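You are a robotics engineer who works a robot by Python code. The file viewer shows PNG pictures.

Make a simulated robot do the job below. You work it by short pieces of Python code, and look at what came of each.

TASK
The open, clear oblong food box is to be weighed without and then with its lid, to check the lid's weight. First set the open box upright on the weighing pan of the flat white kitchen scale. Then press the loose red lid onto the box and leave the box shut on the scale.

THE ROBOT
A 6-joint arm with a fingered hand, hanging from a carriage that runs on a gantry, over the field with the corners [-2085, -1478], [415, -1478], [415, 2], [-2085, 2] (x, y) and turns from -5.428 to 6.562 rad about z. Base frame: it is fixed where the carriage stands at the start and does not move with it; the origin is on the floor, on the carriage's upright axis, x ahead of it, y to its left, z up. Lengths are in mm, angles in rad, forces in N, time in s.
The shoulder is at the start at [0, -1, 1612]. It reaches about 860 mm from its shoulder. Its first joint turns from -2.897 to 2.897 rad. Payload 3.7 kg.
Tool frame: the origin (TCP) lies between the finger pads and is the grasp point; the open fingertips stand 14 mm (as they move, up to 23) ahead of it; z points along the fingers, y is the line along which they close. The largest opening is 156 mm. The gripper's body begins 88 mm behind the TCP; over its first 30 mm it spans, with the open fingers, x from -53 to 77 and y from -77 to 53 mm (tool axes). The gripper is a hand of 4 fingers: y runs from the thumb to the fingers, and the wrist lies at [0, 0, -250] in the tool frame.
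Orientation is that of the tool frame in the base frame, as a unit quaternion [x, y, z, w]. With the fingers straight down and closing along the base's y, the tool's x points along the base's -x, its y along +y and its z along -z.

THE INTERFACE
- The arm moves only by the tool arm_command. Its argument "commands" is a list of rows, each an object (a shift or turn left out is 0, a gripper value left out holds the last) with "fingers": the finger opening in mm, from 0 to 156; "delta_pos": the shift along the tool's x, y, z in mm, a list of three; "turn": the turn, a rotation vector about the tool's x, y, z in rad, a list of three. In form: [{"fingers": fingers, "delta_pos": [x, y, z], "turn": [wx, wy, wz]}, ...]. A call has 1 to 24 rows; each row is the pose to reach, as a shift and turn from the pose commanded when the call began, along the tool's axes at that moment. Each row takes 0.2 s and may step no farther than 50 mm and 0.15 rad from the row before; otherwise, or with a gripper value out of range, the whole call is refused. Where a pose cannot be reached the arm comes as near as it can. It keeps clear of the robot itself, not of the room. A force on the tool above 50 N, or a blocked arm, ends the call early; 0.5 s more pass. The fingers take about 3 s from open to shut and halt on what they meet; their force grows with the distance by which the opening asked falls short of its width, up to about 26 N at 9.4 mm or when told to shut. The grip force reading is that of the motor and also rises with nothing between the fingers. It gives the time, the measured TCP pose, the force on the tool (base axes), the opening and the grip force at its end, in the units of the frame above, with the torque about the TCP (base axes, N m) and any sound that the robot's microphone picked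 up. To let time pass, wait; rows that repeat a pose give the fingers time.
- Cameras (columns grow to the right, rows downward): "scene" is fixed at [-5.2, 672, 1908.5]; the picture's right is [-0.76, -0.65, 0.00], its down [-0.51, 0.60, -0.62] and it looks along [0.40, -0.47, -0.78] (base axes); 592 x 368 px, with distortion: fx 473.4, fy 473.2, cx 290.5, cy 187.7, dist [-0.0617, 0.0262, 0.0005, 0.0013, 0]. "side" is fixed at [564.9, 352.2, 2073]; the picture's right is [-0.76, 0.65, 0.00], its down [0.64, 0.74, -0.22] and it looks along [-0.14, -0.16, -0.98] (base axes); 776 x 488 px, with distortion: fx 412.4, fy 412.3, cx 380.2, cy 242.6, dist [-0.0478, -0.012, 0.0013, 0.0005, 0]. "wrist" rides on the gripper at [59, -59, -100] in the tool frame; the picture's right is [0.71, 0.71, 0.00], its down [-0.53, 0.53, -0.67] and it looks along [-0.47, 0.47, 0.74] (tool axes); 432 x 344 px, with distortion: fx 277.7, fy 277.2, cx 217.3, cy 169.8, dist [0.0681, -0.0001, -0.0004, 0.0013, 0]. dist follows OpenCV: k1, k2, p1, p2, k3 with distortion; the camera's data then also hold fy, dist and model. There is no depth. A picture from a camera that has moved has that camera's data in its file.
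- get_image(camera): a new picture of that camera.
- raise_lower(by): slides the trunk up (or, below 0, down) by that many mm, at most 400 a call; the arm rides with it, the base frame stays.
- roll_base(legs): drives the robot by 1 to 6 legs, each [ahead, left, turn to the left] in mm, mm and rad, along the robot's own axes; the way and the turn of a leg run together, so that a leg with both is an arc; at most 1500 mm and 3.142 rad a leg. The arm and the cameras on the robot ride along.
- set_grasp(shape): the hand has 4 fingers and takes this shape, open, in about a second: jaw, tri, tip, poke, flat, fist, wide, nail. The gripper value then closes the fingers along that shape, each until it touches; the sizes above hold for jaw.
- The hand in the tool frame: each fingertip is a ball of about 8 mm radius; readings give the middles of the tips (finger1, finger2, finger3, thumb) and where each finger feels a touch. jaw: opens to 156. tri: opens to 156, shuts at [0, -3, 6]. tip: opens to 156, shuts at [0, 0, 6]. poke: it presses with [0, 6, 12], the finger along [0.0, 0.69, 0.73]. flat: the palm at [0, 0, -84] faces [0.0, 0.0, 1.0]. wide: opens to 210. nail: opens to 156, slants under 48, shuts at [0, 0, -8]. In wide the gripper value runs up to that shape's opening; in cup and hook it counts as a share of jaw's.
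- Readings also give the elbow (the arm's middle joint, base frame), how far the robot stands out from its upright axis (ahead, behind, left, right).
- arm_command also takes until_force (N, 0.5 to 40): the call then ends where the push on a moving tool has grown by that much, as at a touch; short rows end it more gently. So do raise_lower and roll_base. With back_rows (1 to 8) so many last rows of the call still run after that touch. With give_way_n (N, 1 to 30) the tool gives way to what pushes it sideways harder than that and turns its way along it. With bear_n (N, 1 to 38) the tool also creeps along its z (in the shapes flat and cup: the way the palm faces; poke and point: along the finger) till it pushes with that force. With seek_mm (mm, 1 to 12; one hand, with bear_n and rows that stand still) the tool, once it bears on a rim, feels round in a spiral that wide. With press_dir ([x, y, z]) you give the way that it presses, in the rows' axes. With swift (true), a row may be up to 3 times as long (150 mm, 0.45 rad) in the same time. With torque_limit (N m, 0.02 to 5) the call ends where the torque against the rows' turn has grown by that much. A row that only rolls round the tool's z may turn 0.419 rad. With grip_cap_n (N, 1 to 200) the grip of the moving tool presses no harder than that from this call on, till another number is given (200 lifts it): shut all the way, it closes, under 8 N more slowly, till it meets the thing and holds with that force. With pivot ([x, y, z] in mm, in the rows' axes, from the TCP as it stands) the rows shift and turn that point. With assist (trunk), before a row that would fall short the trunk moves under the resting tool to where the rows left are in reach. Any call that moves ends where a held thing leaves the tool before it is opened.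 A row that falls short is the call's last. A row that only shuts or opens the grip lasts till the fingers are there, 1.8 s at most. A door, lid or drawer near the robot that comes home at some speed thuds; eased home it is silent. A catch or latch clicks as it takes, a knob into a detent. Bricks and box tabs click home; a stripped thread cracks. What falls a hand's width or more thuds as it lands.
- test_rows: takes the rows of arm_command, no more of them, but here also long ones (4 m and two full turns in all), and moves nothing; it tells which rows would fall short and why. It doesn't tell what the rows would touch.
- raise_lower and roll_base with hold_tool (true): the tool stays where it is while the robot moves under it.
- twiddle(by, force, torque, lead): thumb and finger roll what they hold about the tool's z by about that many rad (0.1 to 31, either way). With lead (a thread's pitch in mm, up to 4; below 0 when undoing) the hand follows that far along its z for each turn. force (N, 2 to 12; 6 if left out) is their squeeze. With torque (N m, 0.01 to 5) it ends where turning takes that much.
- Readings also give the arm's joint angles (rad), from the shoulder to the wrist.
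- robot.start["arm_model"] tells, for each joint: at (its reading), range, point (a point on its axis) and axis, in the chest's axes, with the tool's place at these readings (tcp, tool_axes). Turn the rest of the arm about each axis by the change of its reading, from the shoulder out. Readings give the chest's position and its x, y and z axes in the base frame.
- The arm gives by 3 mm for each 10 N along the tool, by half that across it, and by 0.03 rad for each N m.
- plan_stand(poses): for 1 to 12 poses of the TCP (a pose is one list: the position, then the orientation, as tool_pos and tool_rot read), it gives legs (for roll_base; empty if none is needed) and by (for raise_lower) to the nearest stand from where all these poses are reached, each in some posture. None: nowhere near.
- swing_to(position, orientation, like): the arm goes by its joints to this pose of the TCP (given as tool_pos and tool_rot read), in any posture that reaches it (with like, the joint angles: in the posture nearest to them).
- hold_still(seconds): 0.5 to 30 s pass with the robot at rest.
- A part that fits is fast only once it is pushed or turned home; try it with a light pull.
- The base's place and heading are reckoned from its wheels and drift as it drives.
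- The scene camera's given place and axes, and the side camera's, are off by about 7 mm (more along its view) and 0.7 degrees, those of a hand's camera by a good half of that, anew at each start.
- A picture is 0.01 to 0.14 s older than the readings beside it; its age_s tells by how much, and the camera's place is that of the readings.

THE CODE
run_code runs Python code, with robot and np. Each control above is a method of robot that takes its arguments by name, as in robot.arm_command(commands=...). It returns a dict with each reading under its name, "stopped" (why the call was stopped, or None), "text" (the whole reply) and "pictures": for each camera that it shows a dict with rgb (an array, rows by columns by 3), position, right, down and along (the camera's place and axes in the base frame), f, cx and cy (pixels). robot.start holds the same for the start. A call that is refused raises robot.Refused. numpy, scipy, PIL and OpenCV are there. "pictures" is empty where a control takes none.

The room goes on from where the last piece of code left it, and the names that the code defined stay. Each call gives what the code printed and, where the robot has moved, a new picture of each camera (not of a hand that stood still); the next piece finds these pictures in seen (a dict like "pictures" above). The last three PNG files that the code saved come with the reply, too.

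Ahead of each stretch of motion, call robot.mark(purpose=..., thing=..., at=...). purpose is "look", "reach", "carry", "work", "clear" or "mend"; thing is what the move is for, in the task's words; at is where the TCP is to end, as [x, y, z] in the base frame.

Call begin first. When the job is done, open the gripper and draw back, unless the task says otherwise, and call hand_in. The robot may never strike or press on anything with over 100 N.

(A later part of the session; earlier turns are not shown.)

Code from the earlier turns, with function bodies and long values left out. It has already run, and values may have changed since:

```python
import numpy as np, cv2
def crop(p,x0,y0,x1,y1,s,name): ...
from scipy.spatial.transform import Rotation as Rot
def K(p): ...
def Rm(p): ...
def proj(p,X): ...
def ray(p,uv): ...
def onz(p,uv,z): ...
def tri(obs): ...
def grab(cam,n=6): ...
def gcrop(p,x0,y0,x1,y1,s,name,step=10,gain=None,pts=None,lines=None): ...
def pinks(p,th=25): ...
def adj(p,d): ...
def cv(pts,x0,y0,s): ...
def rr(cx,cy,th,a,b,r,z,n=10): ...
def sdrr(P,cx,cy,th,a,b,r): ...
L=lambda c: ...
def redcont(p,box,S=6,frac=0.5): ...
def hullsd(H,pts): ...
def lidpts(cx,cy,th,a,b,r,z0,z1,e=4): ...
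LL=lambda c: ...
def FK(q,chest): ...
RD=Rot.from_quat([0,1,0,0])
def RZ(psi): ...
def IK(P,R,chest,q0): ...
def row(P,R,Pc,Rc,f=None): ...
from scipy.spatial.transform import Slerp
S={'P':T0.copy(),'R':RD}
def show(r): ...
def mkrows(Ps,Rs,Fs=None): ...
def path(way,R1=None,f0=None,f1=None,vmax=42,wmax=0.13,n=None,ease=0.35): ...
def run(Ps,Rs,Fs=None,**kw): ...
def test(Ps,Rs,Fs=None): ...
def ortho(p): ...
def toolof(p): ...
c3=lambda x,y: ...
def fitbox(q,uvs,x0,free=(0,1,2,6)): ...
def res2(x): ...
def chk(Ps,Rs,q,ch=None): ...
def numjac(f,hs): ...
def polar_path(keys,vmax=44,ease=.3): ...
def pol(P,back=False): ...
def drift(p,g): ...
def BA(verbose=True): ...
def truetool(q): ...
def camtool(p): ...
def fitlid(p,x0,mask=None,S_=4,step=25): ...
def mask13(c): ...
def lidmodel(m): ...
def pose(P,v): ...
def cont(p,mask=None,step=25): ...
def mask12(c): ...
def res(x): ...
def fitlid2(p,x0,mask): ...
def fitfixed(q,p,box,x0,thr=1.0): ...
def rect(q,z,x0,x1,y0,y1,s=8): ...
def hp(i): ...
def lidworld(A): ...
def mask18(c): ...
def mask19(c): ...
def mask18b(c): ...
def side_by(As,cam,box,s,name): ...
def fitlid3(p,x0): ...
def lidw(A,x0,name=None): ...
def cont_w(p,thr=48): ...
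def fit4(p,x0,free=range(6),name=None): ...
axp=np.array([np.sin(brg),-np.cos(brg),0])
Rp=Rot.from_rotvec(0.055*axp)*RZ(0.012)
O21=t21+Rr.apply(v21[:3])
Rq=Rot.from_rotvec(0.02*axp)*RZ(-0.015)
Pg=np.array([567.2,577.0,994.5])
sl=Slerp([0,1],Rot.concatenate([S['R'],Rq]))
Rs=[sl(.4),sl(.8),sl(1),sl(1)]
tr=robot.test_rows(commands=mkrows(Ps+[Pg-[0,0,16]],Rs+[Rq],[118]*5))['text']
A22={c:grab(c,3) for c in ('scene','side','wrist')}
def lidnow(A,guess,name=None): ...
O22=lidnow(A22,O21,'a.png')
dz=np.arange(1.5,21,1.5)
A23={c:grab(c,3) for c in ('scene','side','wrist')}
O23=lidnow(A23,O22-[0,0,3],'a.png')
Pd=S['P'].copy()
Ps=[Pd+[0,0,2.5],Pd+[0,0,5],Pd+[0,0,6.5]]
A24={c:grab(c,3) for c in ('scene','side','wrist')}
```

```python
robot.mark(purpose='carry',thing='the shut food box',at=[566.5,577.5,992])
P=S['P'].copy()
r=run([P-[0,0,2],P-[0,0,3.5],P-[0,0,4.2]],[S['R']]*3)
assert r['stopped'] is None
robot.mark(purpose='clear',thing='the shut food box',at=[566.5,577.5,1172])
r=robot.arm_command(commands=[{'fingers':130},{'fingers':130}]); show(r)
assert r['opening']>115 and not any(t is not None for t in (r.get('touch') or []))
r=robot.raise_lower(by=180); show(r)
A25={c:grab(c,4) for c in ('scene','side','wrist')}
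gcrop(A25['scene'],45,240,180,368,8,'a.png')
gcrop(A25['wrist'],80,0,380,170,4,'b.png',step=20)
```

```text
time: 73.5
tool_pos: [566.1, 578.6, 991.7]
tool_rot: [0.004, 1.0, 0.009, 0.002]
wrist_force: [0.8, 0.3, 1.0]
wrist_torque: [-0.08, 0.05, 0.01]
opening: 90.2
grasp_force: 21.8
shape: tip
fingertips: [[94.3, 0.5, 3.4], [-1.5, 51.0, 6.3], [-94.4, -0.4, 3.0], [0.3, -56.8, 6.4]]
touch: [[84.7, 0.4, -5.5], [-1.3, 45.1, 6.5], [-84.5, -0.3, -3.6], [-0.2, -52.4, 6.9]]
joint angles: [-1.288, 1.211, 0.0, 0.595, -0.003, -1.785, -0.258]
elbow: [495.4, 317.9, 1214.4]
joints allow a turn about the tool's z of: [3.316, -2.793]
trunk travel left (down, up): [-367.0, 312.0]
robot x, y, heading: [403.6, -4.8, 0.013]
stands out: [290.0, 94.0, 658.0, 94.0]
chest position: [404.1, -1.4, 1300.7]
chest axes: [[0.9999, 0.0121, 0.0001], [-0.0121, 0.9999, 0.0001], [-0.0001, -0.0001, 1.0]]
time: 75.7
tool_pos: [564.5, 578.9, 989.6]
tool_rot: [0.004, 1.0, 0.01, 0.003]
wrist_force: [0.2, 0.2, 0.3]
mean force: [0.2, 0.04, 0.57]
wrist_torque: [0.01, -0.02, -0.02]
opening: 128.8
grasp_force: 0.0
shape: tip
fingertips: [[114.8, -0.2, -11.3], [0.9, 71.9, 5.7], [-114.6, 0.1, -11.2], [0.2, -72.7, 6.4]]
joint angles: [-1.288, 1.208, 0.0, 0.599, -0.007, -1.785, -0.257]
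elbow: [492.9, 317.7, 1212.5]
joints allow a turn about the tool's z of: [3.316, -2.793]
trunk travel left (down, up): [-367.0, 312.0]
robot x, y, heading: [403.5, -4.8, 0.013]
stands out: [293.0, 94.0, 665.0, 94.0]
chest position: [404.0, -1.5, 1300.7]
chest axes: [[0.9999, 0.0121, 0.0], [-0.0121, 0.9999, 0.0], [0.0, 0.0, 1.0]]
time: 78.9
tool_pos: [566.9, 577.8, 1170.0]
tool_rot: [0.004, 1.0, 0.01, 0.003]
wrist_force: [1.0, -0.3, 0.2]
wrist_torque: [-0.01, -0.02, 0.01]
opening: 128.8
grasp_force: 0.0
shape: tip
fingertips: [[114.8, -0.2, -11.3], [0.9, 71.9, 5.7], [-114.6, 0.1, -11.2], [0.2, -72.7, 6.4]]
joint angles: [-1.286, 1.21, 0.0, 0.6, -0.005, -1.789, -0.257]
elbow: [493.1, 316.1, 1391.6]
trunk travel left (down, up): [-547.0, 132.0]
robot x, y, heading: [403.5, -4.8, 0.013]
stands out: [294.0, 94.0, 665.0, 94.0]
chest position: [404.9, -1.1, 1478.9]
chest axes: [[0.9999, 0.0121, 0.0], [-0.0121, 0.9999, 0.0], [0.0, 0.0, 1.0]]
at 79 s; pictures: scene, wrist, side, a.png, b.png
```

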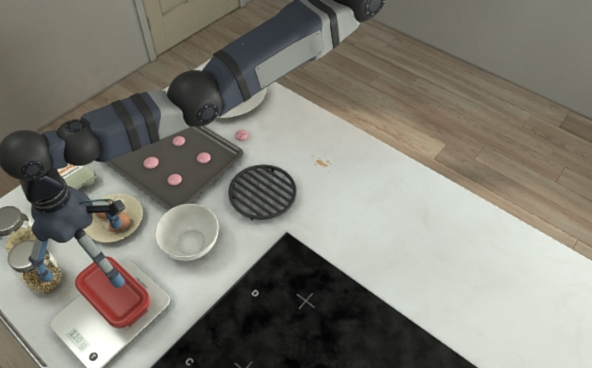

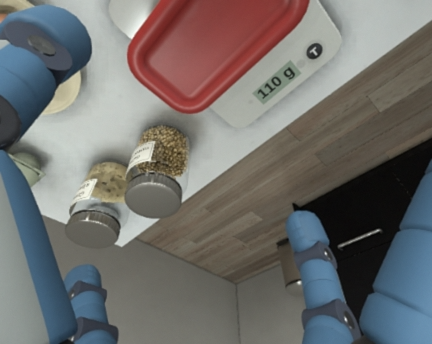

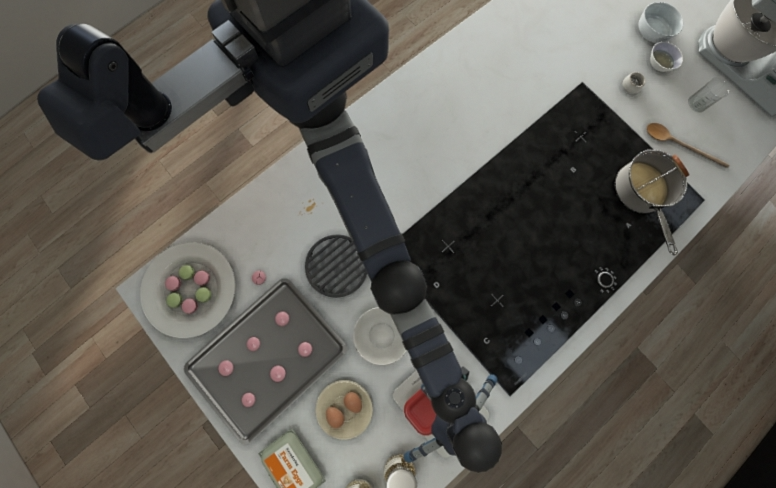

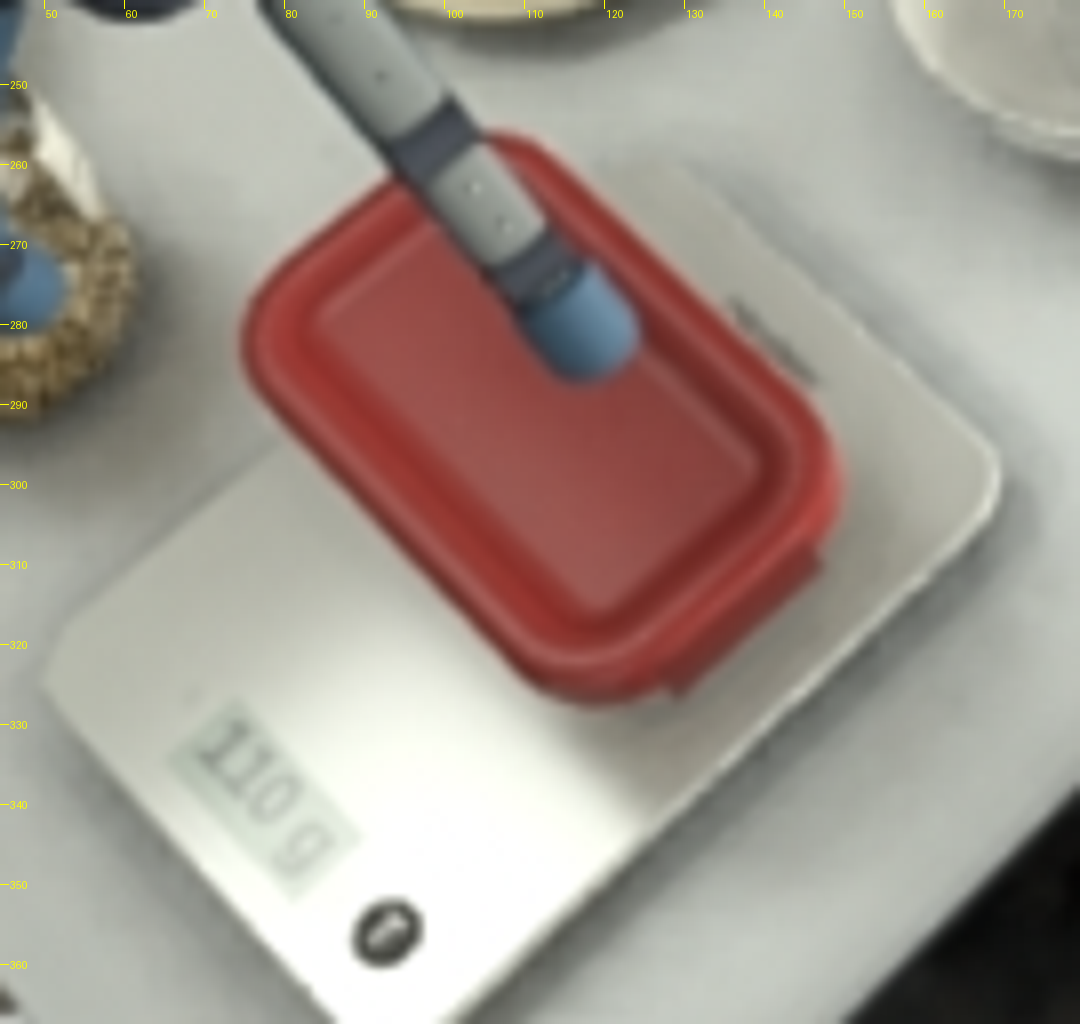

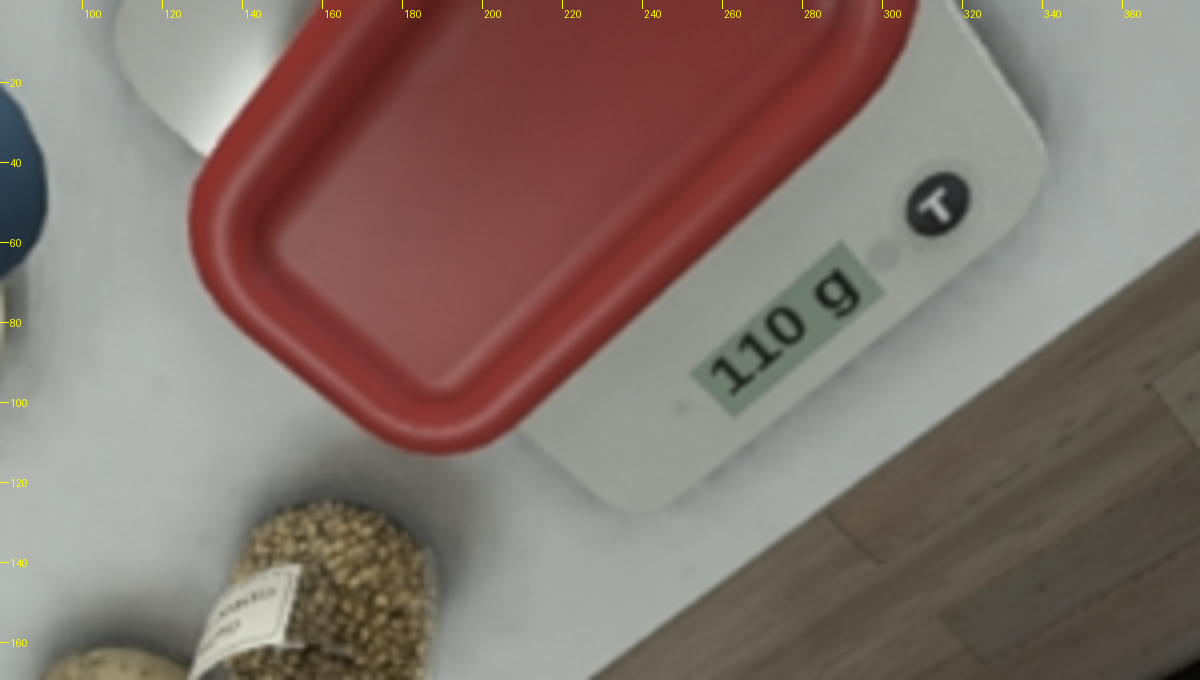

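Request:
hand_in()

```text
Handed in.
```

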